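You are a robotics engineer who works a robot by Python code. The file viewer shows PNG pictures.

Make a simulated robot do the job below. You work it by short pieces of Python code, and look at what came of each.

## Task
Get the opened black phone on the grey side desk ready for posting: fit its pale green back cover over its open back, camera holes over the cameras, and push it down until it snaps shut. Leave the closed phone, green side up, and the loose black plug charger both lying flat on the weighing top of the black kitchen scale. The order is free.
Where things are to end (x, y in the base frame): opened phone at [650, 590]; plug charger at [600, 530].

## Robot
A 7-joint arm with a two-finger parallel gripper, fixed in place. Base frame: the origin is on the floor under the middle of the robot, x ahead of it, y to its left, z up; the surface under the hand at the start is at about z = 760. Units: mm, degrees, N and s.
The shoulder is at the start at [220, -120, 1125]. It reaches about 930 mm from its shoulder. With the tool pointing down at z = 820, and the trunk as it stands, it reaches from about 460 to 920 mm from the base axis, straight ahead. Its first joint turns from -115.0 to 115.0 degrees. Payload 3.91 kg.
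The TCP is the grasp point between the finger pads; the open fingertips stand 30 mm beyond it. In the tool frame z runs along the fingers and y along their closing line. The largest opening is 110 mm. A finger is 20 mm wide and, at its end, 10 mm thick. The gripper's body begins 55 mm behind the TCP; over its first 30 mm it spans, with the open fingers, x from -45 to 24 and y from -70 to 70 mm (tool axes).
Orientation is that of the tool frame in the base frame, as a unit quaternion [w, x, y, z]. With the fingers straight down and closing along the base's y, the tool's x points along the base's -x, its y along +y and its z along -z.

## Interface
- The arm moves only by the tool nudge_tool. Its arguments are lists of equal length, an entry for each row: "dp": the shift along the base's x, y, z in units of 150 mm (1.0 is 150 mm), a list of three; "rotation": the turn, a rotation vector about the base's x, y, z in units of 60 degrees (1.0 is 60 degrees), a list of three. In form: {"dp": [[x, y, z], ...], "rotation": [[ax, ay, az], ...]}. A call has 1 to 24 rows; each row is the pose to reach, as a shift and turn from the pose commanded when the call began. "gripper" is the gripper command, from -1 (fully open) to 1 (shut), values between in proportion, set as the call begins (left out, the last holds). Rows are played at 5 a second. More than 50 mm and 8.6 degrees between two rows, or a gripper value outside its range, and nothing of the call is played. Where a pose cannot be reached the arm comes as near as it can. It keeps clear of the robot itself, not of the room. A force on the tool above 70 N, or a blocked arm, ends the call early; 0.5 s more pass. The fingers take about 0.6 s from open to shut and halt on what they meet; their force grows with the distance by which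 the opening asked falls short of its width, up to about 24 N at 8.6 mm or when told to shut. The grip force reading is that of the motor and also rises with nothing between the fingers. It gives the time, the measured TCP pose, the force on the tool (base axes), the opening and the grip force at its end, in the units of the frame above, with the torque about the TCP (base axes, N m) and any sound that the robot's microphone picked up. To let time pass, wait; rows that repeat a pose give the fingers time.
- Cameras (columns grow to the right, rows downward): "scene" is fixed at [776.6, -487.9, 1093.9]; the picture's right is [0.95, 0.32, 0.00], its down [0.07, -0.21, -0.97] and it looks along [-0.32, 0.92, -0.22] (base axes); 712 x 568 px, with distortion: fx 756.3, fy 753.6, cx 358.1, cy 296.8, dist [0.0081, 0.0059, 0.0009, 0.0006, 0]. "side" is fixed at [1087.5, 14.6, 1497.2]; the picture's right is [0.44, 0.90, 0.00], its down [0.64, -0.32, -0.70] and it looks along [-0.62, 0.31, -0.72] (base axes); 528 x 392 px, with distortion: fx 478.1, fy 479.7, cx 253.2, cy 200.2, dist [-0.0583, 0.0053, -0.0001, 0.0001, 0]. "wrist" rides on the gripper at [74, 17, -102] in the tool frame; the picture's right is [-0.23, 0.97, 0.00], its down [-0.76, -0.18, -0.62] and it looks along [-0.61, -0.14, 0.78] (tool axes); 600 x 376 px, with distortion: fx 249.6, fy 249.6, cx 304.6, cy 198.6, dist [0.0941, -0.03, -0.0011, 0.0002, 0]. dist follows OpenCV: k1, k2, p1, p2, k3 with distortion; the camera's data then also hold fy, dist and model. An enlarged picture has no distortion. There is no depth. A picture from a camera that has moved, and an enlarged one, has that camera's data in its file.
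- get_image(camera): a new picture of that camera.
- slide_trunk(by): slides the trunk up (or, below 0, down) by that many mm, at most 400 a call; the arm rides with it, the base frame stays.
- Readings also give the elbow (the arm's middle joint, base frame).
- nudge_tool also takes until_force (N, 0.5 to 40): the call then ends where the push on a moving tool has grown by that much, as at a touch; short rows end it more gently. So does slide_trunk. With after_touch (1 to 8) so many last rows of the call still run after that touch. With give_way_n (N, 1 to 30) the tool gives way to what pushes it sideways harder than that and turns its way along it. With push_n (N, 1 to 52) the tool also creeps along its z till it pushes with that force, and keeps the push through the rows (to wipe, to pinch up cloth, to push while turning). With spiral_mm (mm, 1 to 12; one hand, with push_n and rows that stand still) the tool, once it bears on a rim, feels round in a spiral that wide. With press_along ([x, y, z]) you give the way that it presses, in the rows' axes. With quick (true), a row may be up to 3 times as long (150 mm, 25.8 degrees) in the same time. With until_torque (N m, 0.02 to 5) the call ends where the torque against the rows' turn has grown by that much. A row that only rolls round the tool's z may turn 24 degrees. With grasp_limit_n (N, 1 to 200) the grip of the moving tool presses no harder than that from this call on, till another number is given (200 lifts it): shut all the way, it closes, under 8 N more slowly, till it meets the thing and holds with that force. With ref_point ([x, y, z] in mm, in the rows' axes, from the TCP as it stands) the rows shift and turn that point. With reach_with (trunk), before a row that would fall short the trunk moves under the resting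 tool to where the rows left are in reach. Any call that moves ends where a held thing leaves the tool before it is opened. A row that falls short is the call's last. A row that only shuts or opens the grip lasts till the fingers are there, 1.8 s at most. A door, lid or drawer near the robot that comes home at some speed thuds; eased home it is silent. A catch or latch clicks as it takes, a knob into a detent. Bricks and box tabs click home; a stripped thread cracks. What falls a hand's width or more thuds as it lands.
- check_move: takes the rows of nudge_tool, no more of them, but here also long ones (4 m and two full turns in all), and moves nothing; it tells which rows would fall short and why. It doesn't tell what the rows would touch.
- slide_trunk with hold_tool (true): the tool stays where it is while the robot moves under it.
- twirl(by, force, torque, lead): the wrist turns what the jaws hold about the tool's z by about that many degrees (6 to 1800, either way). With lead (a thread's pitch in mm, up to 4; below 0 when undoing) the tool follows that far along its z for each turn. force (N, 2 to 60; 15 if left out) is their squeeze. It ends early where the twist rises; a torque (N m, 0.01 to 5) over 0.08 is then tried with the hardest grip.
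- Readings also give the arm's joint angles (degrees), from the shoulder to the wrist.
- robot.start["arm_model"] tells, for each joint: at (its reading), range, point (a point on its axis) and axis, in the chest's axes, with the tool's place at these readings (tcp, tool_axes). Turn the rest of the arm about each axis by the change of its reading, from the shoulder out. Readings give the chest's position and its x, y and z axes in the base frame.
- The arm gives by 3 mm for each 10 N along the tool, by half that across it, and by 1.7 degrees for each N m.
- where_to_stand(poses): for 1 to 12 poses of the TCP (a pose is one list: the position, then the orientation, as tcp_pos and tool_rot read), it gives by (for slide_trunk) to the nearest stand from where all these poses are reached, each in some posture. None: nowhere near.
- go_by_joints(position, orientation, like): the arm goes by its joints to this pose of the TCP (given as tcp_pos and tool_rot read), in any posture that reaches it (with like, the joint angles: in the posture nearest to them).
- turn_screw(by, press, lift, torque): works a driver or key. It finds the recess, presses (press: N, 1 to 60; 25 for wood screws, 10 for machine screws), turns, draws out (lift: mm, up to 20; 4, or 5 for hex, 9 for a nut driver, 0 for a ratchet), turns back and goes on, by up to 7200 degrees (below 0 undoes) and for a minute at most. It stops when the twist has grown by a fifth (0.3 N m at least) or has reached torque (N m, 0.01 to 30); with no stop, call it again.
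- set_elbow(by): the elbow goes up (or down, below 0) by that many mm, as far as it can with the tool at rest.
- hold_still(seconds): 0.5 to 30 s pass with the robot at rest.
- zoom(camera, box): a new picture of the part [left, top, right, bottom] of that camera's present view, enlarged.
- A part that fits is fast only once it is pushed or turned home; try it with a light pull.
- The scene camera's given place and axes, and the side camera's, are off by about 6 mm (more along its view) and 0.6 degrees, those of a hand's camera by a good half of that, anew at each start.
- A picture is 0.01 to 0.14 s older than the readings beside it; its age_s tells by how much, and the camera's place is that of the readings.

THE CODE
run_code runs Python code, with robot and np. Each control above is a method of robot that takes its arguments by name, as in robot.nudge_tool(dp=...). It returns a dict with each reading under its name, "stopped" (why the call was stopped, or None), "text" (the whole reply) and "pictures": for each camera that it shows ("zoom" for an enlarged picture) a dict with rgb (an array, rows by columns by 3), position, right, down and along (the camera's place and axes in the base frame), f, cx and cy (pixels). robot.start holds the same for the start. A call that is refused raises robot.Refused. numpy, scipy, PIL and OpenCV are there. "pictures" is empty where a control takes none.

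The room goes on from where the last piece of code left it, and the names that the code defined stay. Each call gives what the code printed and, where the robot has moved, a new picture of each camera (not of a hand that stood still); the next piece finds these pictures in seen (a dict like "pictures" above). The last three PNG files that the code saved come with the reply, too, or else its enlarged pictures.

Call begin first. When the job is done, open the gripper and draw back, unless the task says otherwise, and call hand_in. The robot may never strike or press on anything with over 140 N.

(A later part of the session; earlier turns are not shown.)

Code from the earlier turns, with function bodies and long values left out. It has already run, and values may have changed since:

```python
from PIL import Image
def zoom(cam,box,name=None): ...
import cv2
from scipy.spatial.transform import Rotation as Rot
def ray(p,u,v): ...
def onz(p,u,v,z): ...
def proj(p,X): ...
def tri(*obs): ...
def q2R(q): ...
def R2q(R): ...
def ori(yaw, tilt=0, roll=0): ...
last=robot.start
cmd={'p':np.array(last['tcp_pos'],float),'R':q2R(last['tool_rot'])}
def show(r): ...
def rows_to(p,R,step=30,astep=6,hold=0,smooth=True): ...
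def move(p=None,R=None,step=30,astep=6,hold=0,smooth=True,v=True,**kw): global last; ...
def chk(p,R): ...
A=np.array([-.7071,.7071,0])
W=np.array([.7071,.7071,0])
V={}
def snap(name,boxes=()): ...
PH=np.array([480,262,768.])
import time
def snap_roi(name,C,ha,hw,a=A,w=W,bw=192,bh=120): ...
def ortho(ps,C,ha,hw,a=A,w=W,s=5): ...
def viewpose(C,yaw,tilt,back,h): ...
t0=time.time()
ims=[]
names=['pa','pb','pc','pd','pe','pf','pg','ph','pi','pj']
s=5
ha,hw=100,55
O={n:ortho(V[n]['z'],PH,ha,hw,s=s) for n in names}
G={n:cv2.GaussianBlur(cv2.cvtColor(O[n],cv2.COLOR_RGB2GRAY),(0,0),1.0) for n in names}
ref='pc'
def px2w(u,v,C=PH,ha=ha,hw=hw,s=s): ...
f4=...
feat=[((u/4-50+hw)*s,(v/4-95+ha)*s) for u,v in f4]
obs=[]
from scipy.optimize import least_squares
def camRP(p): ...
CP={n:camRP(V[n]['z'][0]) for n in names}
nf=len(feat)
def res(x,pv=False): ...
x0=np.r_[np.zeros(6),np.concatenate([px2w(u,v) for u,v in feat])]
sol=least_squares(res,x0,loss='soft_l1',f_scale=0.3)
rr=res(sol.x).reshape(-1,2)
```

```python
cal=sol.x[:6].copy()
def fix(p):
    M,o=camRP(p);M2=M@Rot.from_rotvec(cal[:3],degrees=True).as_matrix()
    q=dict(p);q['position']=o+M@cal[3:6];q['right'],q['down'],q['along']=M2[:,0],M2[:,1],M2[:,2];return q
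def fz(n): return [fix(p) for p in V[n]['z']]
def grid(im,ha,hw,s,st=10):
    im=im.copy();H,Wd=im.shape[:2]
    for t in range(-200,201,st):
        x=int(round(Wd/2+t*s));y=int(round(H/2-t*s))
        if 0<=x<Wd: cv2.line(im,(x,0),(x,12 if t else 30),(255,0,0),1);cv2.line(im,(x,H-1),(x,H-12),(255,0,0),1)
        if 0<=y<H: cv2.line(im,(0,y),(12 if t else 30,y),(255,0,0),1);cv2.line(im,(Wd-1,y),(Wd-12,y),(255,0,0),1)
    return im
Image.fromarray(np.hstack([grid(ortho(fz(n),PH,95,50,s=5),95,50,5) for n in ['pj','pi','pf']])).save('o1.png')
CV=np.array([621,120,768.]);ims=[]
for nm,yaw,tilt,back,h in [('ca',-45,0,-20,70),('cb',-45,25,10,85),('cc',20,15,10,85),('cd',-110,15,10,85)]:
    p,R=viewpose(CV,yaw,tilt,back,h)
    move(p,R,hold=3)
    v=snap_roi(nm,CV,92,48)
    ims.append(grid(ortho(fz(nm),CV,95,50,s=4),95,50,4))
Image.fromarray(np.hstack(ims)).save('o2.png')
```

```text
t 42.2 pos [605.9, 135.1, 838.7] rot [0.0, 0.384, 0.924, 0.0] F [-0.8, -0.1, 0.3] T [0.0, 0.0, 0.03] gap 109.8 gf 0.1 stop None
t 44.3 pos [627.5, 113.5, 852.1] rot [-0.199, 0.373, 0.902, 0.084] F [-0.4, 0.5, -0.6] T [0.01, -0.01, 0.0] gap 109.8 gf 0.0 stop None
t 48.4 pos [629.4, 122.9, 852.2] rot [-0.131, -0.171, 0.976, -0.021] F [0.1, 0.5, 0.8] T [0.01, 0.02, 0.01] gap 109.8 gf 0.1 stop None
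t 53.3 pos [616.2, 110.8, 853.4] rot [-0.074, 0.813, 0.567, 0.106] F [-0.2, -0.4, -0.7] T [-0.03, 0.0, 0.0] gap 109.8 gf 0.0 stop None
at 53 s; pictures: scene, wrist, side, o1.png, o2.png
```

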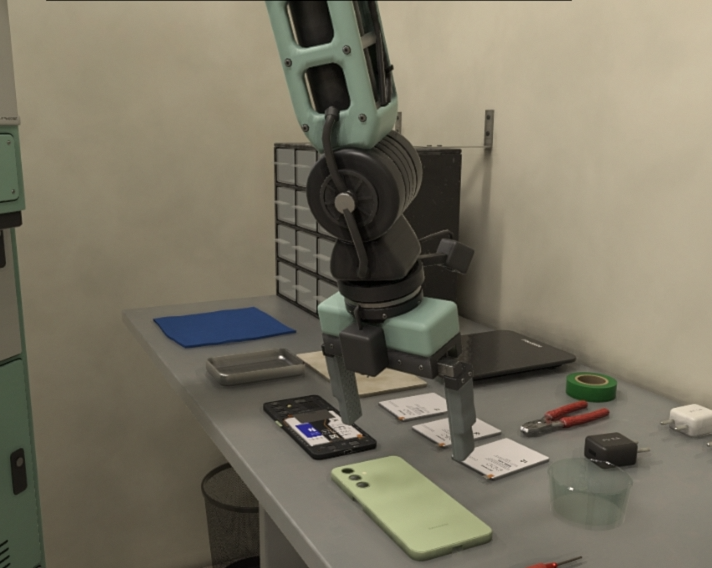

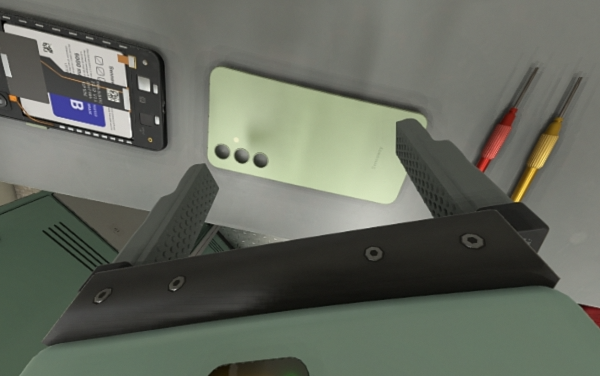

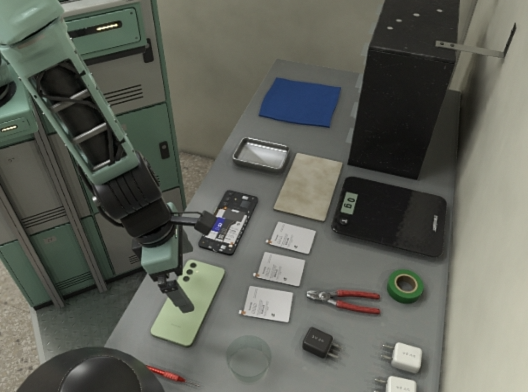

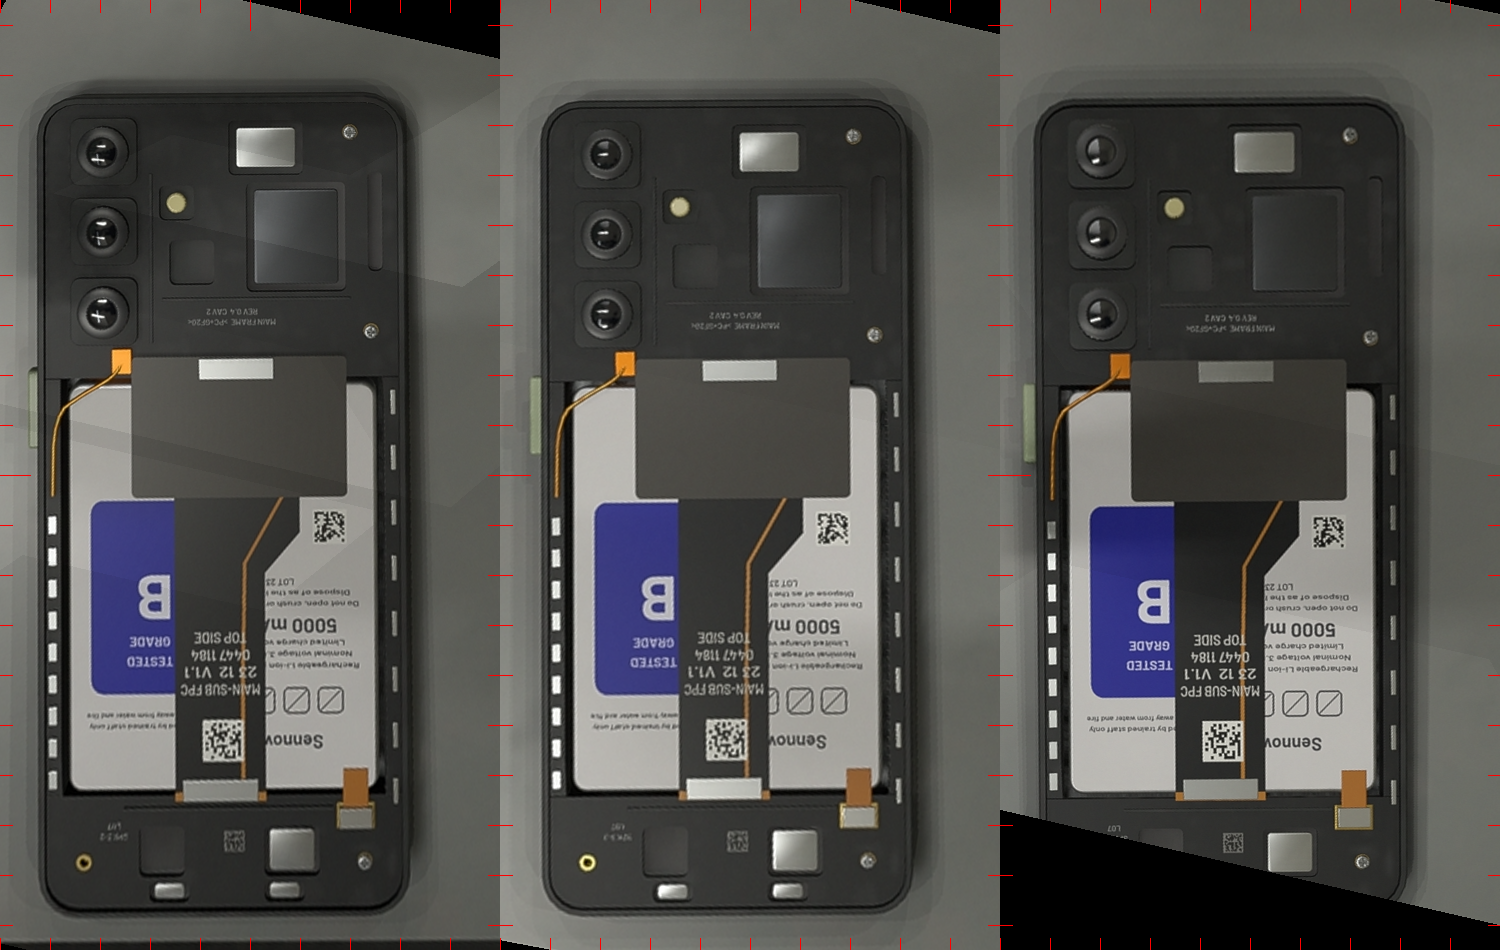

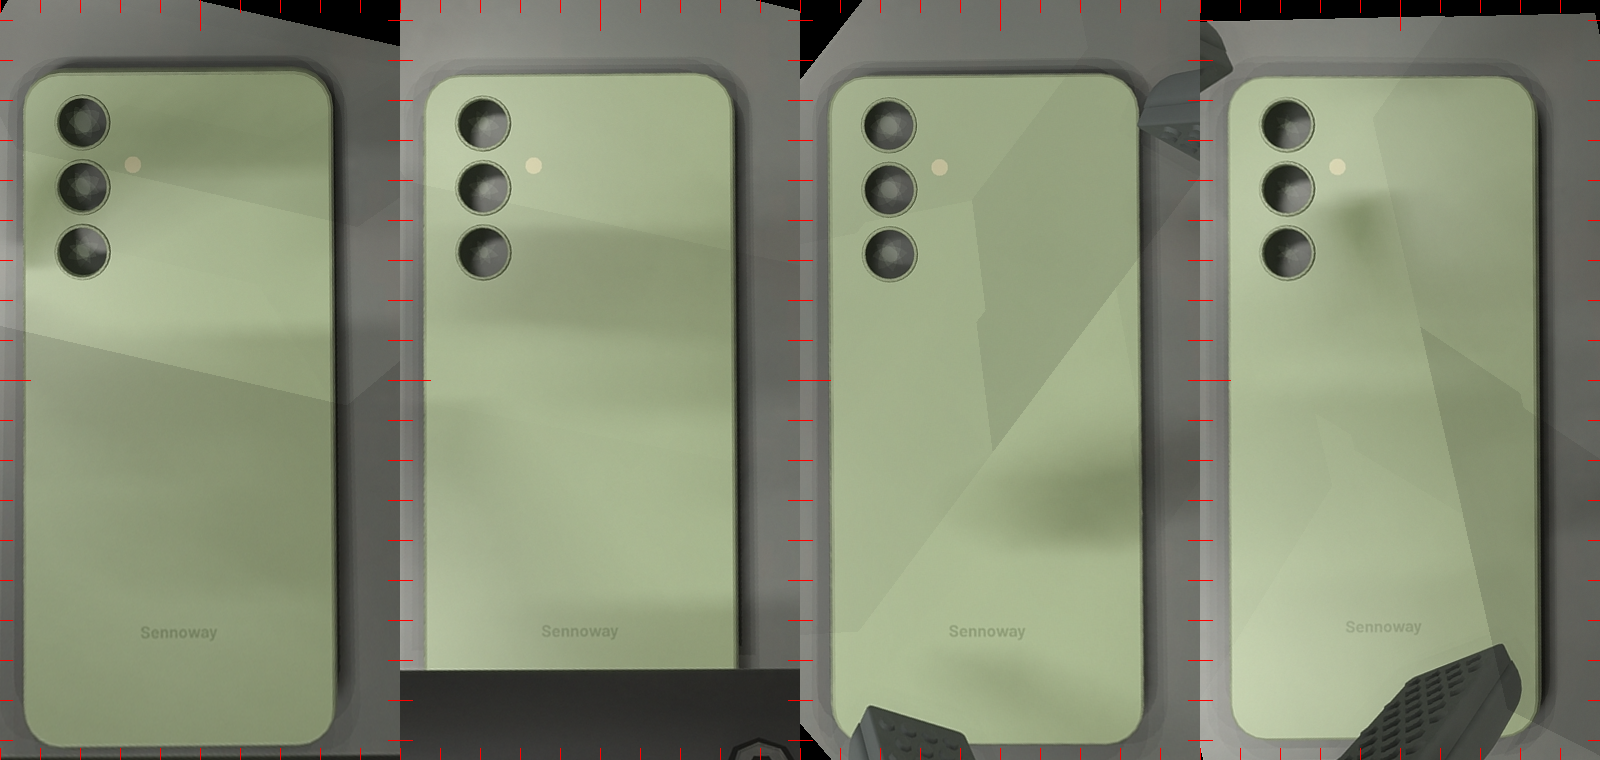

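```python
def otri(C,ha,hw,s,items):
    # items: (view,u,v) in ortho pixel coords
    Aq=np.zeros((3,3));b=np.zeros(3);rs=[]
    for n,u,v in items:
        X=px2w(u,v,C,ha,hw,s);o=fix(V[n]['z'][0])['position'];d=(X-o)/np.linalg.norm(X-o)
        M=np.eye(3)-np.outer(d,d);Aq+=M;b+=M@o;rs.append((o,M))
    X=np.linalg.solve(Aq,b);return X,np.array([np.linalg.norm(M@(X-o)) for o,M in rs])
def aw(X,C=np.zeros(3)): 
    D=np.array(X)-C;return np.array([D@A,D@W,np.array(X)[2]])
for nm,pts in dict(flash=[(133,165),(133.5,165.5),(139.5,167),(137.5,167)],h1=[(82.5,122),(83.5,123.5),(89,125),(87.5,125)],h3=[(83,251.5),(84,252.5),(89.5,254),(87.5,253)],logo=[(179,633),(180,631),(187,631),(183.5,627)]).items():
    X,e=otri(CV,95,50,4,[(n,u,v) for n,(u,v) in zip(['ca','cb','cc','cd'],pts)]);print(nm,aw(X,CV),e)
p=zoom('scene',[320,440,500,568],'sc');p=zoom('scene',[250,380,390,470],'sp')
```

```text
flash [ 53.46 -15.99 768.29] [0.79 0.58 0.89 0.5 ]
h1 [ 64.06 -28.62 767.88] [0.88 0.52 0.92 0.48]
h3 [ 31.83 -28.44 768.29] [0.83 0.48 0.88 0.41]
logo [-61.38  -4.2  770.43] [0.79 0.67 0.71 0.67]
at 53 s; pictures: sc.png, sp.png
```

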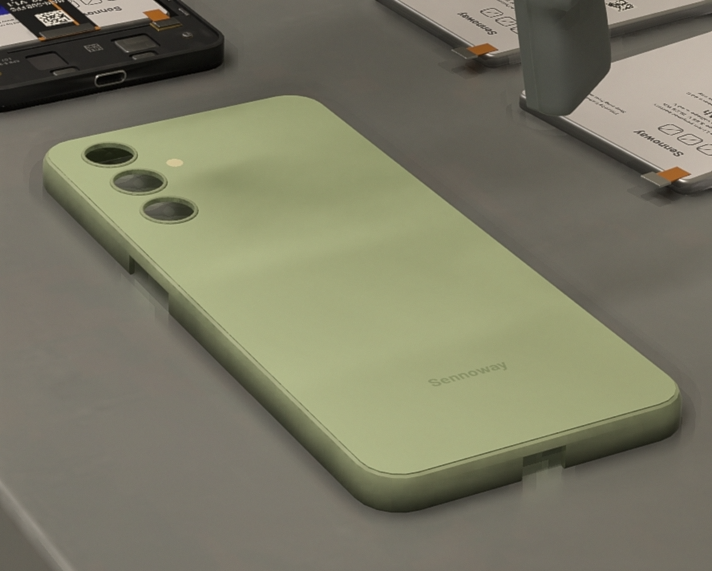

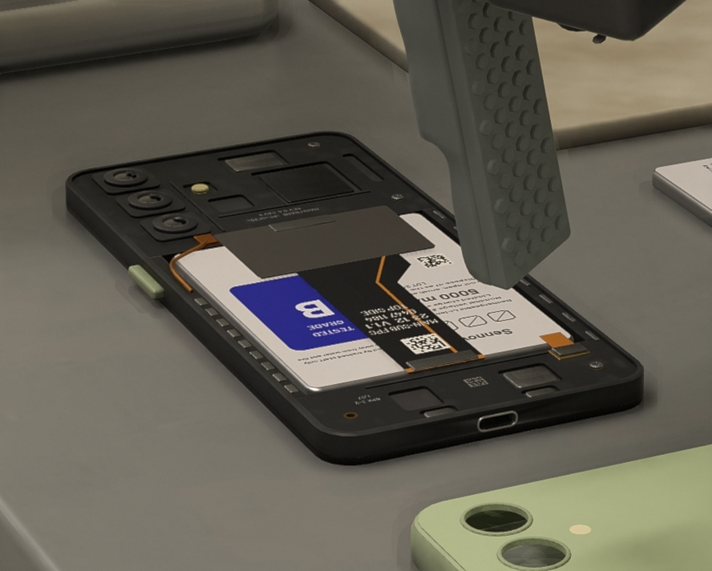

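```python
def gv(gap): return float(np.clip(1-2*gap/110,-1,1))
CC=CV-7*A-4.5*W
move([CC[0],CC[1],850],ori(-44.7),gripper=gv(96))
move([CC[0],CC[1],806],ori(-44.7),hold=3,step=15)
v=snap_roi('cg',CV,92,60)
Image.fromarray(grid(ortho(fz('cg'),CC+[0,0,1],95,70,s=5),95,70,5)).save('o1.png')
p=zoom('scene',[320,420,520,568],'sc')
print(aw(last['tcp_pos'],CC))
```

```text
t 57.0 pos [623.0, 111.4, 851.0] rot [0.0, 0.38, 0.925, 0.003] F [-0.7, 0.4, -0.3] T [-0.03, 0.02, 0.0] gap 96.3 gf 0.0 stop None
t 58.7 pos [621.6, 112.9, 806.4] rot [-0.001, 0.38, 0.925, 0.004] F [0.6, -0.1, 0.3] T [-0.03, 0.02, 0.0] gap 96.3 gf 0.0 stop None
[  1.56  -0.1  806.4 ]
at 59 s; pictures: scene, wrist, side, o1.png, sc.png
```

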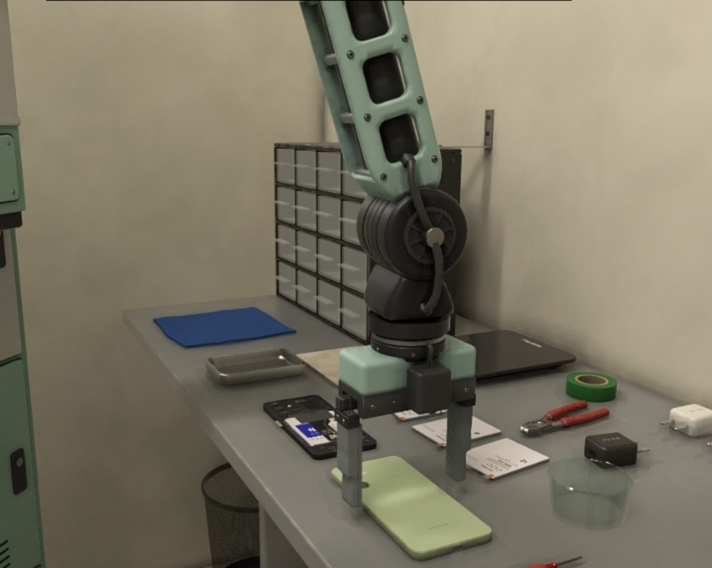

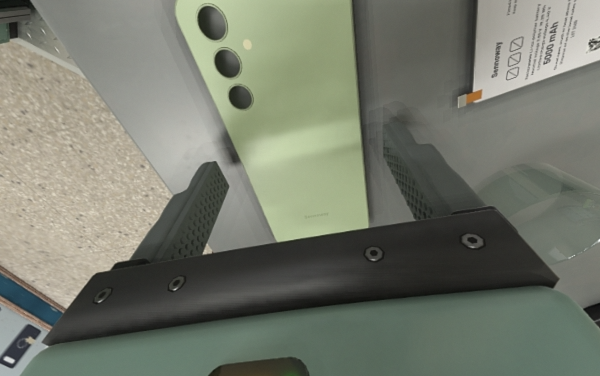

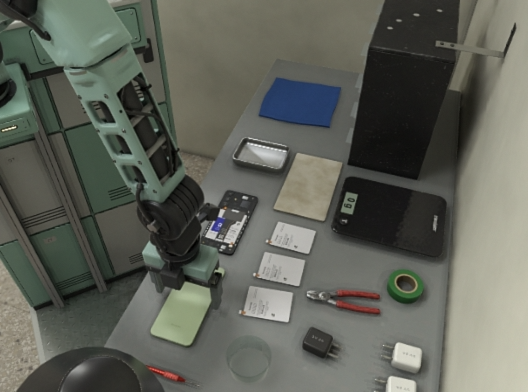

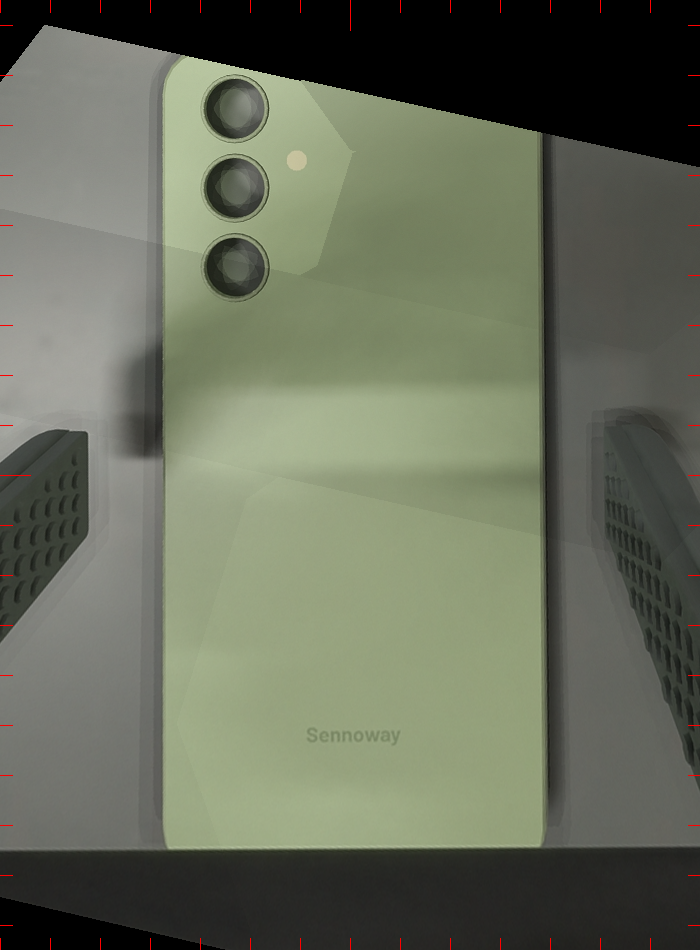

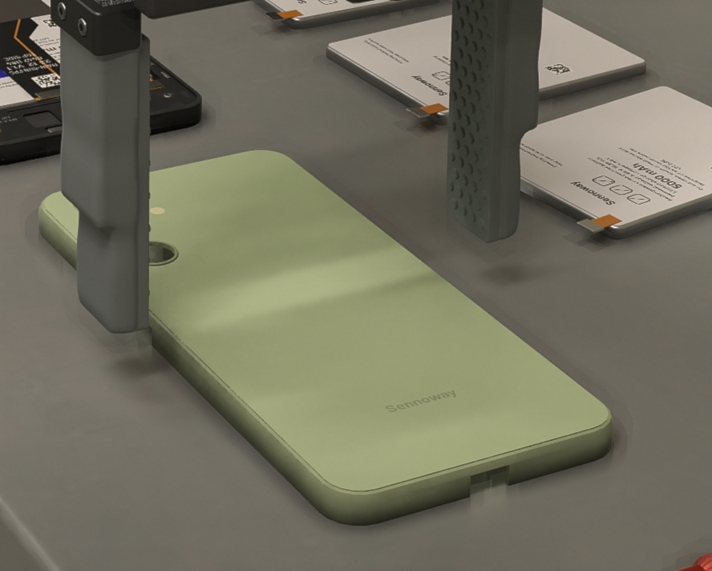

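```python
move([CC[0],CC[1],796],hold=1,step=8)
r=move([CC[0],CC[1],786],step=0.5,smooth=False,until_force=2.5)
r=robot.hold_still(seconds=0.6);print(r['text'])
```

```text
t 59.7 pos [621.9, 112.7, 797.7] rot [-0.001, 0.38, 0.925, 0.004] F [-0.3, 0.7, -0.5] T [-0.01, 0.03, 0.01] gap 96.3 gf 0.1 stop None
RESYNC time: 63.1
tcp_pos: [623.3, 113.2, 790.8]
tool_rot: [0.0, 0.38, 0.925, 0.003]
contact_force: [1.4, 1.4, 2.0]
wrist_torque: [-0.07, 0.02, 0.01]
finger_gap: 95.7
grasp_force: 0.2
joint angles: [-27.3, 55.2, 3.3, 109.2, -9.4, 15.6, 83.0]
elbow: [520.2, 34.3, 1312.1]
joints allow a turn about the tool's z of: [150.0, -310.0]
trunk travel left (down, up): [-700.0, 290.0]
chest position: [221.3, 0.6, 1124.1]
chest axes: [[1.0, 0.0, -0.001], [0.0, 1.0, 0.0001], [0.001, -0.0001, 1.0]]
stopped in row 15: the force on the tool changed by as much as was asked; the commanded pose now lies on the row's line, as far along as the tool got
t 63.1 pos [623.3, 113.2, 790.8] rot [0.0, 0.38, 0.925, 0.003] F [1.4, 1.4, 2.0] T [-0.07, 0.02, 0.01] gap 95.7 gf 0.2 stop stopped in row 15: the force on the tool changed by as much as was asked; the commanded pose now lies on the row's line, as far along as the tool got
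time: 63.7
tcp_pos: [623.3, 113.2, 790.8]
tool_rot: [0.0, 0.38, 0.925, 0.003]
contact_force: [0.3, 0.9, 1.6]
mean force: [0.55, 0.92, 1.74]
wrist_torque: [-0.03, 0.06, -0.03]
finger_gap: 95.7
grasp_force: 0.1
joint angles: [-27.3, 55.2, 3.3, 109.2, -9.4, 15.6, 83.0]
elbow: [520.2, 34.3, 1312.1]
trunk travel left (down, up): [-700.0, 290.0]
chest position: [221.3, 0.6, 1124.1]
chest axes: [[1.0, 0.0, -0.001], [0.0, 1.0, 0.0001], [0.001, -0.0001, 1.0]]
at 64 s; pictures: scene, wrist, side
```

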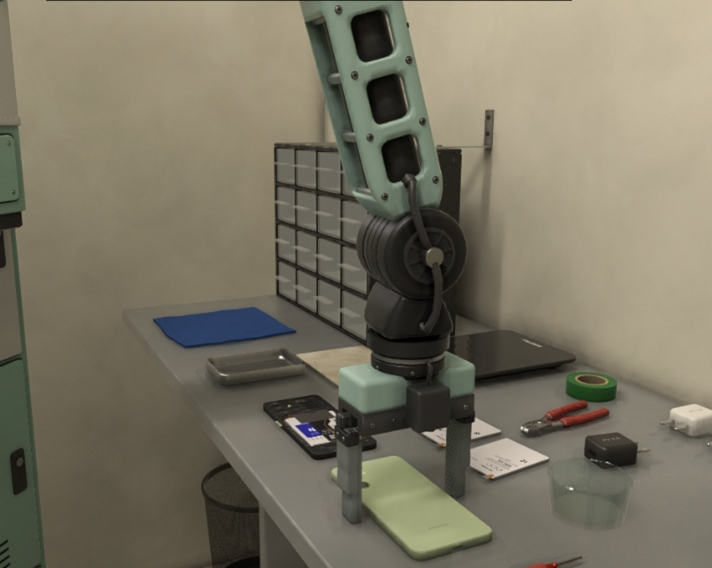

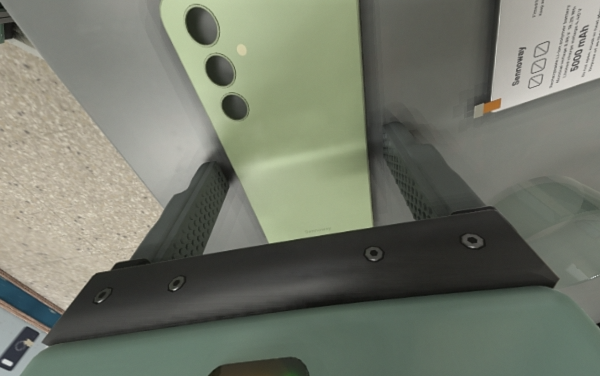

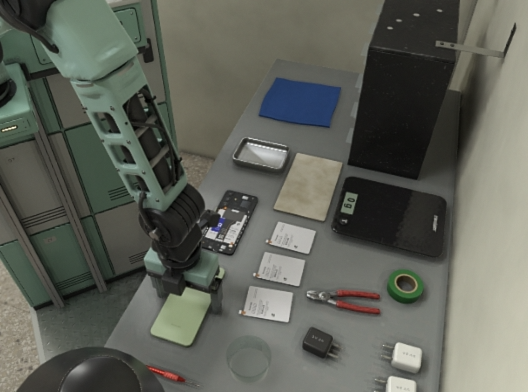

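```python
cmd['p']=np.array([CC[0],CC[1],790.2]);cmd['R']=ori(-44.7)
r=move([CC[0],CC[1],792.2],hold=3)
print(r['text'].split('\n')[4])
r=move(hold=8,gripper=1,grasp_limit_n=12)
print(r['text'])
p=zoom('scene',[320,440,500,568],'sc')
```

```text
t 64.6 pos [622.3, 111.4, 792.2] rot [0.0, 0.38, 0.925, 0.003] F [0.7, -0.3, -0.5] T [0.04, -0.02, 0.01] gap 96.1 gf 0.0 stop None
mean force: [0.33, 0.04, 0.41]
t 67.6 pos [622.4, 111.6, 792.7] rot [0.0, 0.38, 0.925, 0.001] F [-0.3, -0.2, 0.0] T [-0.01, 0.01, 0.02] gap 77.4 gf 10.7 stop None
time: 67.6
tcp_pos: [622.4, 111.6, 792.7]
tool_rot: [0.0, 0.38, 0.925, 0.001]
contact_force: [-0.3, -0.2, 0.0]
mean force: [0.01, -0.14, 0.02]
wrist_torque: [-0.01, 0.01, 0.02]
finger_gap: 77.4
grasp_force: 10.7
joint angles: [-27.7, 54.8, 3.0, 109.3, -9.4, 16.1, 83.1]
elbow: [513.3, 35.7, 1312.8]
joints allow a turn about the tool's z of: [150.0, -310.0]
trunk travel left (down, up): [-700.0, 290.0]
chest position: [221.3, 0.6, 1124.1]
chest axes: [[1.0, 0.0, -0.001], [0.0, 1.0, 0.0001], [0.001, -0.0001, 1.0]]
at 68 s; pictures: scene, wrist, side, sc.png
```

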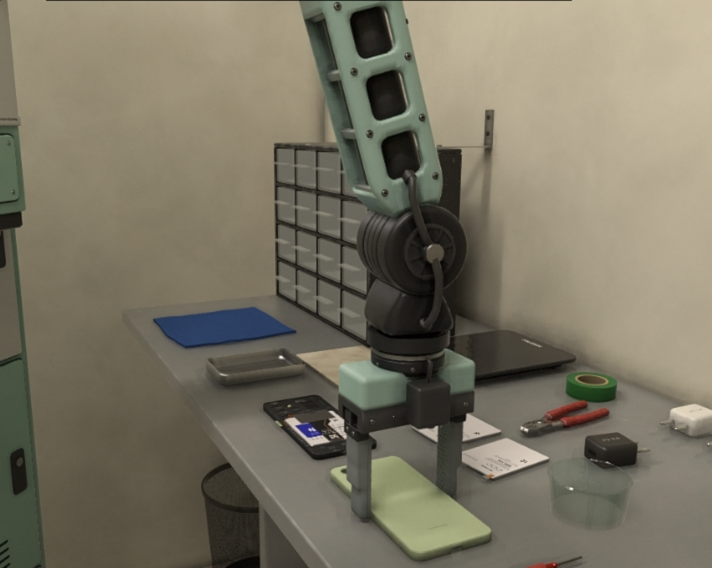

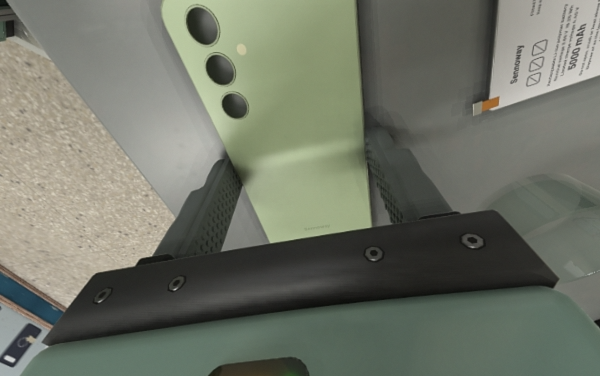

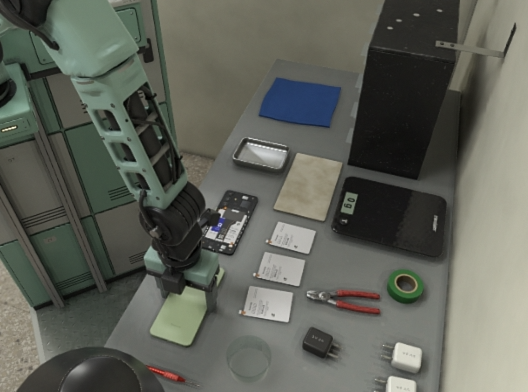

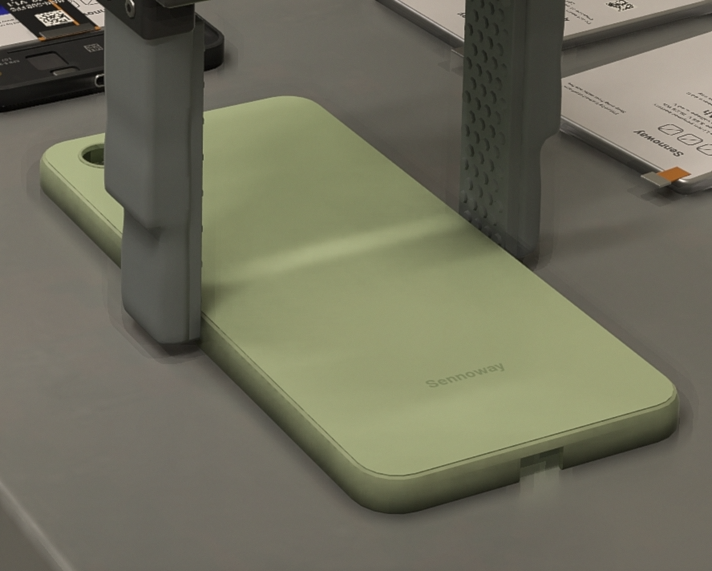

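```python
snap_roi('ch',CC,92,45)
move([CC[0],CC[1],825],step=10,hold=1)
PC=PH-6.1*A-5.2*W
q=PC+50*W
move([q[0],q[1],825],step=25,hold=3)
snap_roi('m1',PC+25*W,92,70)
dz=825-792.2
Image.fromarray(np.hstack([grid(ortho(fz('ch'),CC+[0,0,1],95,50,s=5),95,50,5),grid(ortho(fz('m1'),q+[0,0,1+dz],95,50,s=5),95,50,5),grid(ortho(fz('m1'),PC,95,50,s=5),95,50,5)])).save('o1.png')
```

```text
t 69.0 pos [622.7, 113.2, 824.7] rot [0.0, 0.38, 0.925, 0.001] F [-1.1, 0.1, -0.1] T [0.02, -0.02, 0.01] gap 77.8 gf 0.1 stop None
RESYNC time: 70.3
tcp_pos: [609.2, 135.2, 824.8]
tool_rot: [-0.001, 0.382, 0.924, -0.001]
contact_force: [0.6, 0.1, 0.4]
wrist_torque: [0.01, 0.02, -0.01]
finger_gap: 47.7
grasp_force: 0.1
joint angles: [-31.1, 50.4, 2.9, 110.6, -7.1, 19.2, 84.7]
elbow: [492.3, 42.6, 1339.6]
joints allow a turn about the tool's z of: [150.0, -310.0]
trunk travel left (down, up): [-700.0, 290.0]
chest position: [221.3, 0.5, 1124.1]
chest axes: [[1.0, 0.0003, -0.001], [-0.0003, 1.0, 0.0002], [0.001, -0.0002, 1.0]]
stopped in row 5: the held thing left the tool; the commanded pose is now the measured one
t 70.3 pos [609.2, 135.2, 824.8] rot [-0.001, 0.382, 0.924, -0.001] F [0.6, 0.1, 0.4] T [0.01, 0.02, -0.01] gap 47.7 gf 0.1 stop stopped in row 5: the held thing left the tool; the commanded pose is now the measured one
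at 72 s; pictures: scene, wrist, side, o1.png
```

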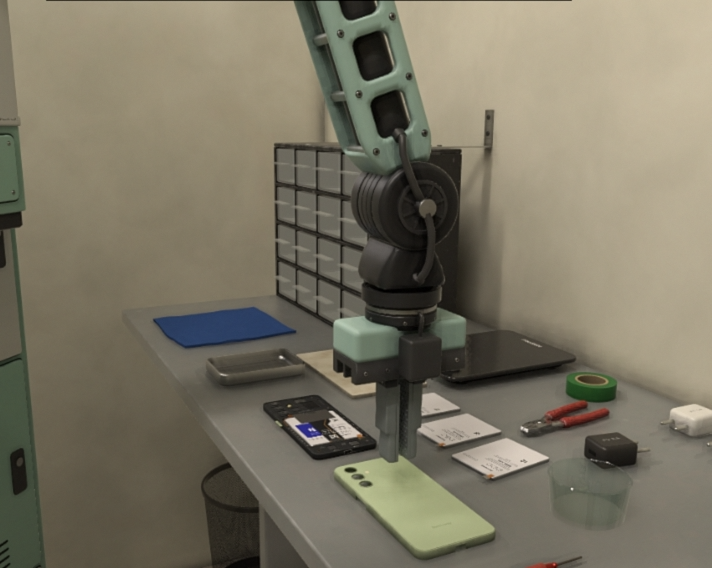

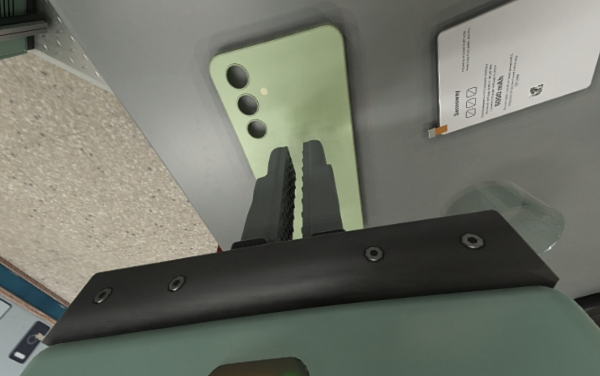

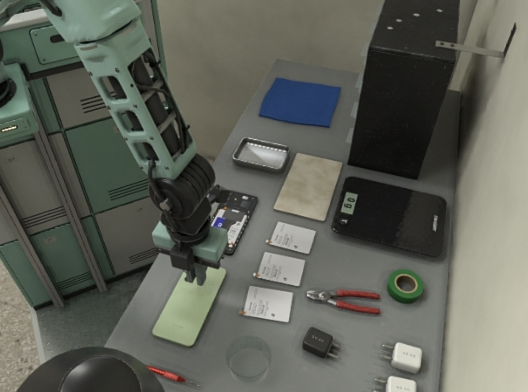

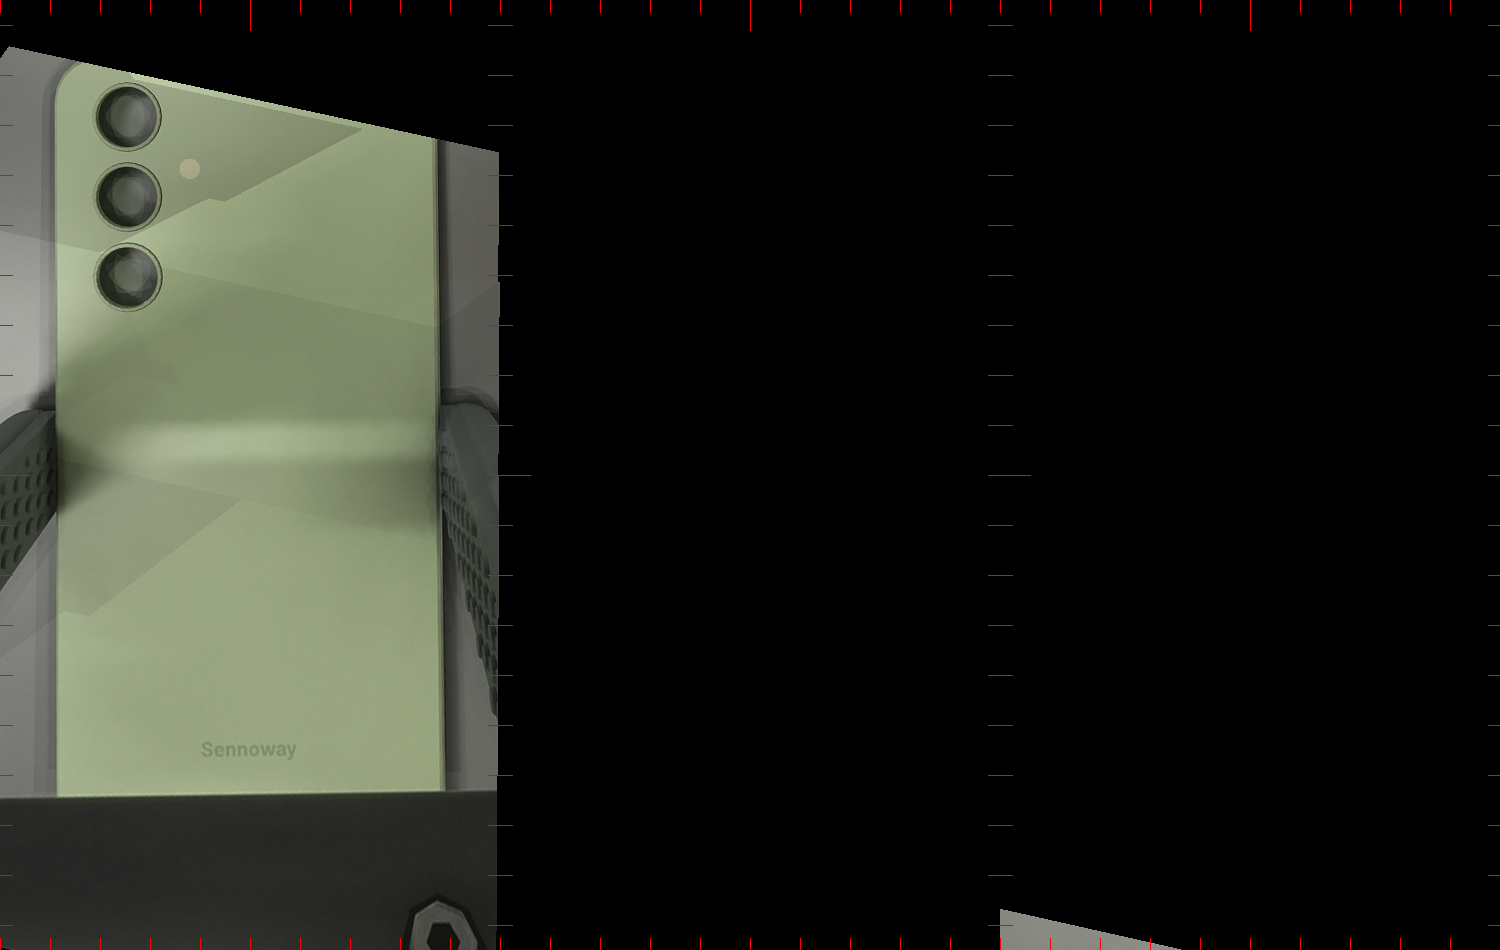

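```python
r=robot.hold_still(seconds=0.5);show(r)
p=zoom('scene',[360,405,440,470],'f1')
p=zoom('wrist',[250,120,350,182],'f2')
p=zoom('scene',[320,440,500,568],'sc')
```

```text
t 72.5 pos [608.8, 135.6, 825.2] rot [-0.002, 0.382, 0.924, -0.001] F [-0.3, 0.4, 0.2] T [0.01, 0.03, -0.01] gap 0.1 gf 0.1 stop None
at 73 s; pictures: scene, wrist, side, f1.png, f2.png, sc.png
```

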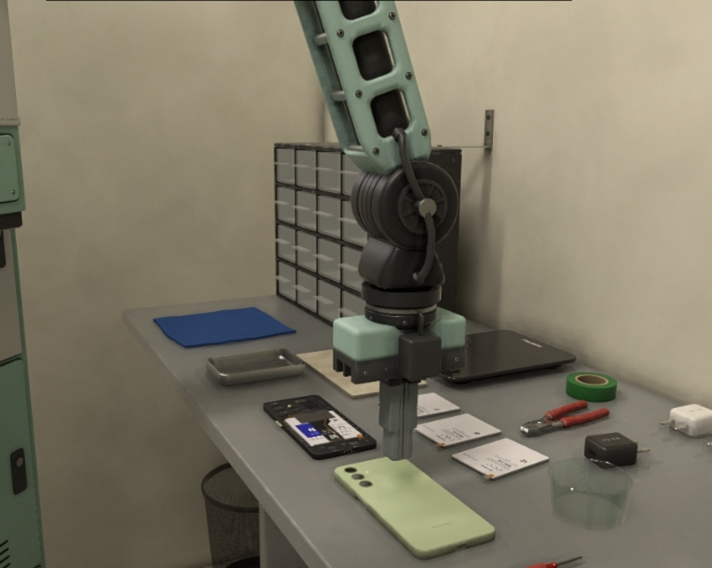

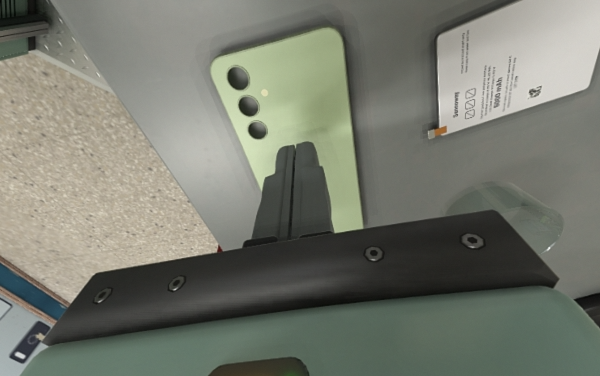

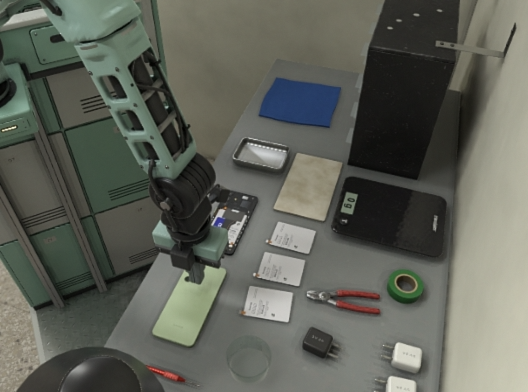

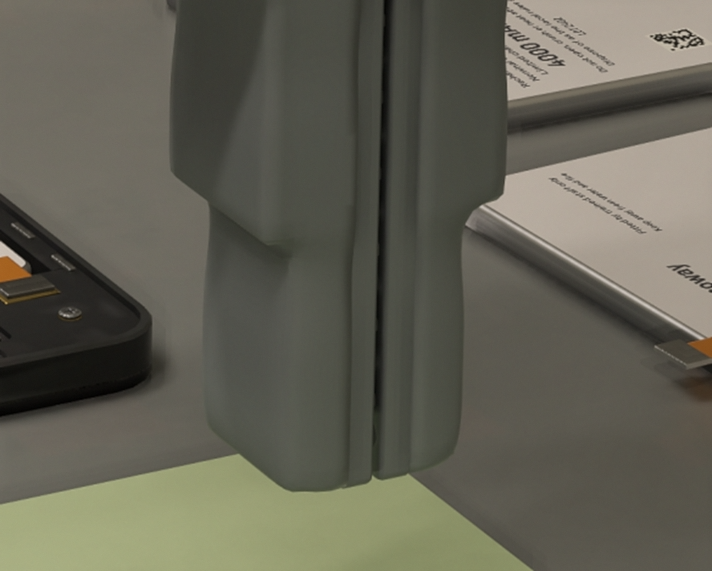

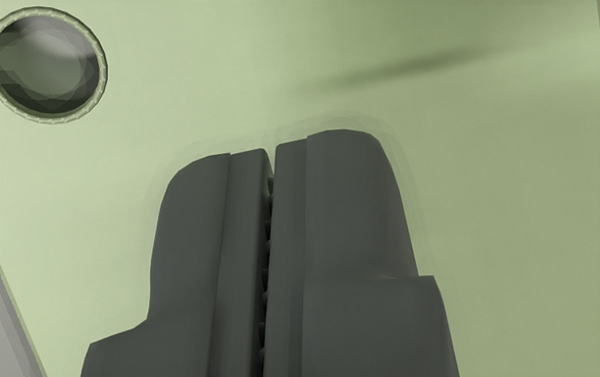

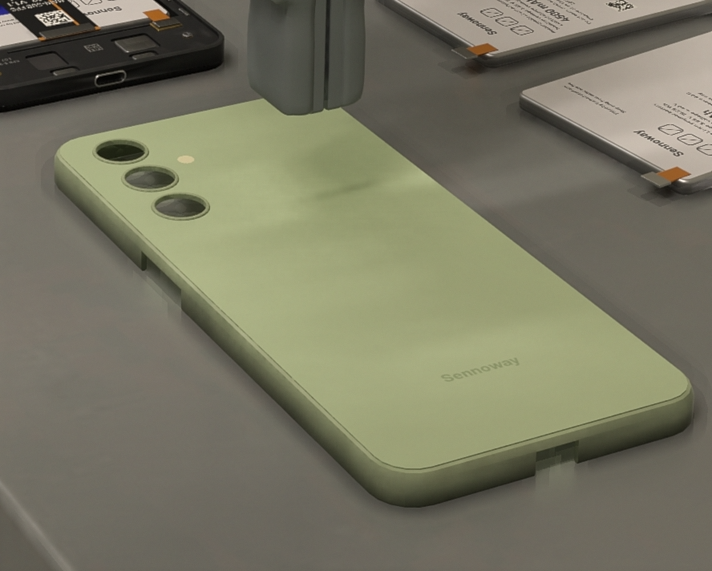

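```python
move([CC[0],CC[1],825],ori(-44.7),gripper=gv(96),hold=4)
snap_roi('ci',CC,92,50)
im1=grid(ortho(fz('ci'),CC+[0,0,1],95,55,s=5),95,55,5)
q=CC+20*A
move([q[0],q[1],838],hold=3)
snap_roi('cj',CC,92,50)
im2=grid(ortho(fz('cj'),CC+[0,0,1],95,55,s=5),95,55,5)
Image.fromarray(np.hstack([im1,im2])).save('o1.png')
```

```text
t 73.8 pos [620.8, 113.6, 824.7] rot [0.002, 0.379, 0.925, -0.001] F [0.4, -0.6, 0.2] T [0.01, -0.01, -0.01] gap 96.0 gf 0.1 stop None
t 74.9 pos [607.7, 127.5, 838.0] rot [0.002, 0.379, 0.925, -0.002] F [0.7, -0.9, 0.4] T [0.0, 0.01, -0.01] gap 96.0 gf 0.2 stop None
at 75 s; pictures: scene, wrist, side, o1.png
```

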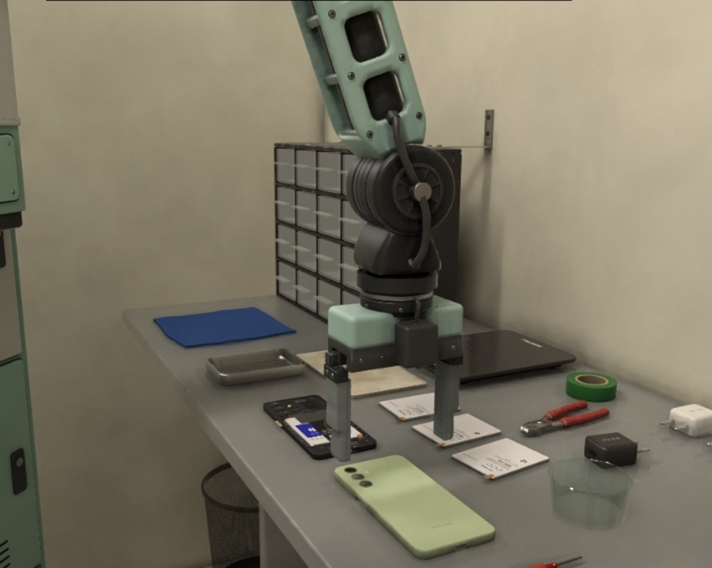

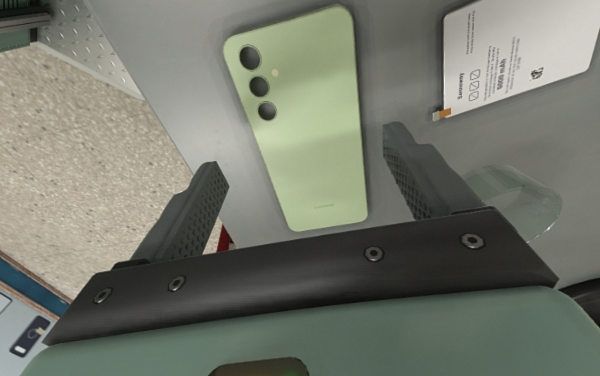

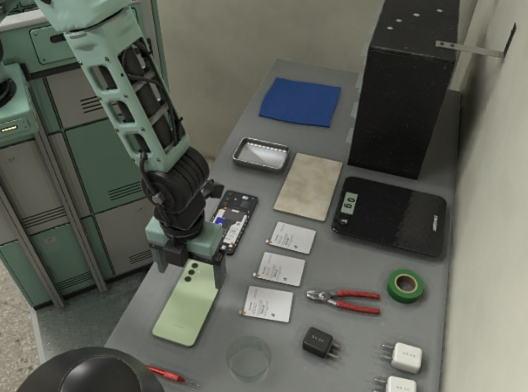

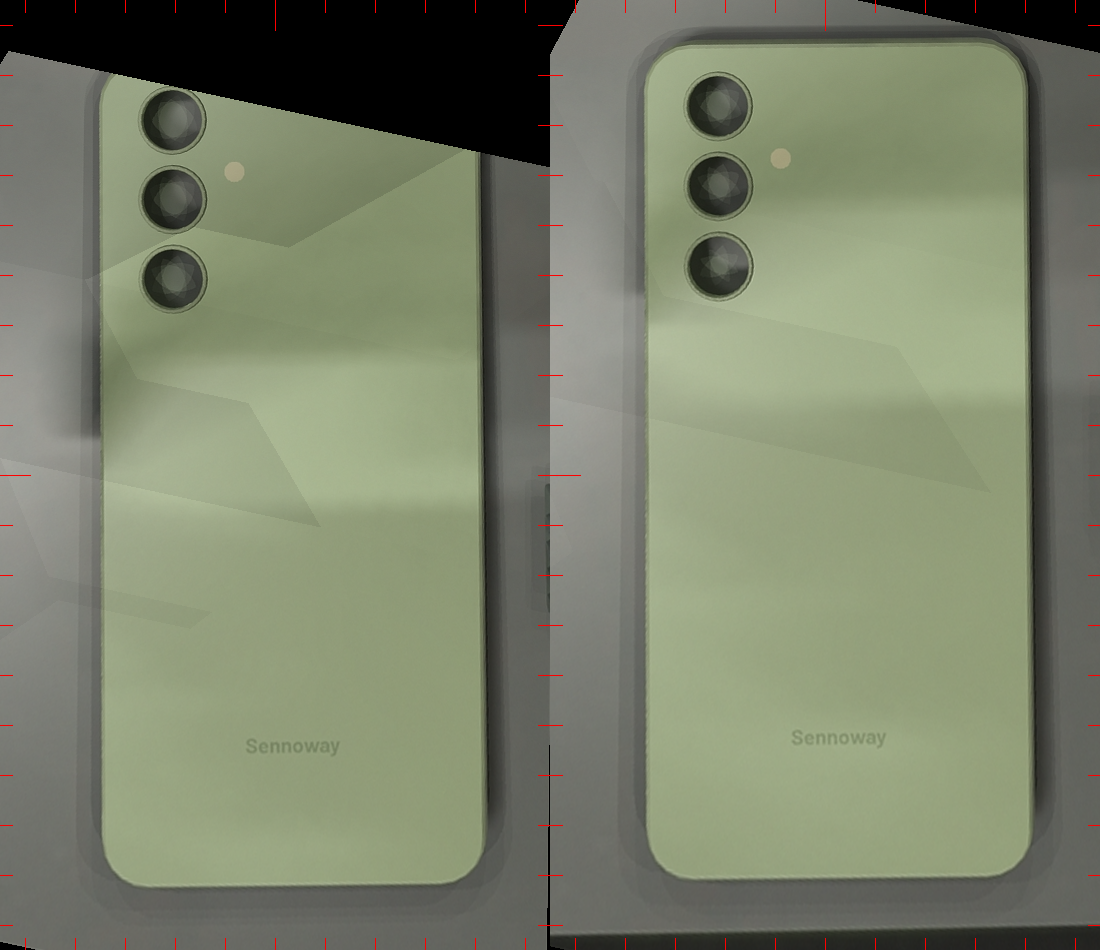

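```python
CC2=CC+3*W+1.7*A
move([CC2[0],CC2[1],810],hold=1)
move([CC2[0],CC2[1],796],hold=1,step=8)
r=move([CC2[0],CC2[1],790.7],hold=4,step=2)
print(r['text'].split('\n')[4])
r=move(hold=8,gripper=1,grasp_limit_n=15)
print(r['text'].split('\n')[4])
zoom('scene',[320,440,500,568],'a1')
for i in range(2):
    r=robot.hold_still(seconds=0.6);show(r)
r=move([CC2[0],CC2[1],794],hold=3,step=1)
for i in range(3):
    r=robot.hold_still(seconds=0.6);show(r);print(r['text'].split('\n')[4])
zoom('scene',[320,440,500,568],'a2');
```

```text
t 75.8 pos [622.1, 117.4, 811.6] rot [0.002, 0.379, 0.925, -0.001] F [0.9, 0.0, -0.1] T [0.01, -0.02, 0.01] gap 96.0 gf 0.2 stop None
t 77.0 pos [623.9, 116.1, 796.3] rot [0.002, 0.379, 0.925, -0.002] F [-0.2, -0.3, -0.4] T [-0.02, 0.0, 0.01] gap 96.0 gf 0.2 stop None
t 78.7 pos [622.1, 115.9, 791.7] rot [0.002, 0.379, 0.925, -0.001] F [-0.6, -0.4, 0.4] T [0.0, 0.0, 0.01] gap 96.0 gf 0.0 stop None
mean force: [-0.32, 0.31, -0.05]
t 81.5 pos [622.1, 115.5, 792.0] rot [0.002, 0.379, 0.925, -0.001] F [-0.4, 0.2, 3.5] T [-0.06, 0.07, 0.01] gap 77.2 gf 12.8 stop None
mean force: [0.07, 0.1, 1.48]
t 82.1 pos [622.1, 115.5, 792.0] rot [0.002, 0.379, 0.925, -0.001] F [0.4, -0.2, 2.3] T [-0.11, 0.03, 0.02] gap 77.2 gf 12.8 stop None
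t 82.7 pos [622.1, 115.5, 792.0] rot [0.002, 0.379, 0.925, -0.001] F [-1.0, 0.0, 2.1] T [-0.09, 0.07, 0.04] gap 77.2 gf 12.6 stop None
t 84.4 pos [621.8, 116.2, 793.1] rot [0.001, 0.379, 0.926, 0.0] F [0.5, -0.4, -0.6] T [-0.01, 0.02, 0.0] gap 77.2 gf 12.4 stop None
t 85.0 pos [621.8, 116.2, 793.0] rot [0.001, 0.379, 0.926, 0.0] F [-0.4, 0.4, -0.4] T [0.02, 0.0, 0.0] gap 77.2 gf 12.9 stop None
mean force: [0.2, 0.06, 0.04]
t 85.6 pos [621.8, 116.2, 793.0] rot [0.001, 0.379, 0.926, 0.0] F [-0.2, 0.1, -0.2] T [0.02, 0.0, -0.02] gap 77.2 gf 13.0 stop None
mean force: [0.11, 0.03, 0.05]
t 86.2 pos [621.8, 116.2, 793.0] rot [0.001, 0.379, 0.926, 0.0] F [-0.1, 0.0, -0.4] T [-0.02, 0.01, -0.02] gap 77.2 gf 12.7 stop None
mean force: [-0.34, -0.05, -0.28]
at 86 s; pictures: scene, wrist, side, a1.png, a2.png
```

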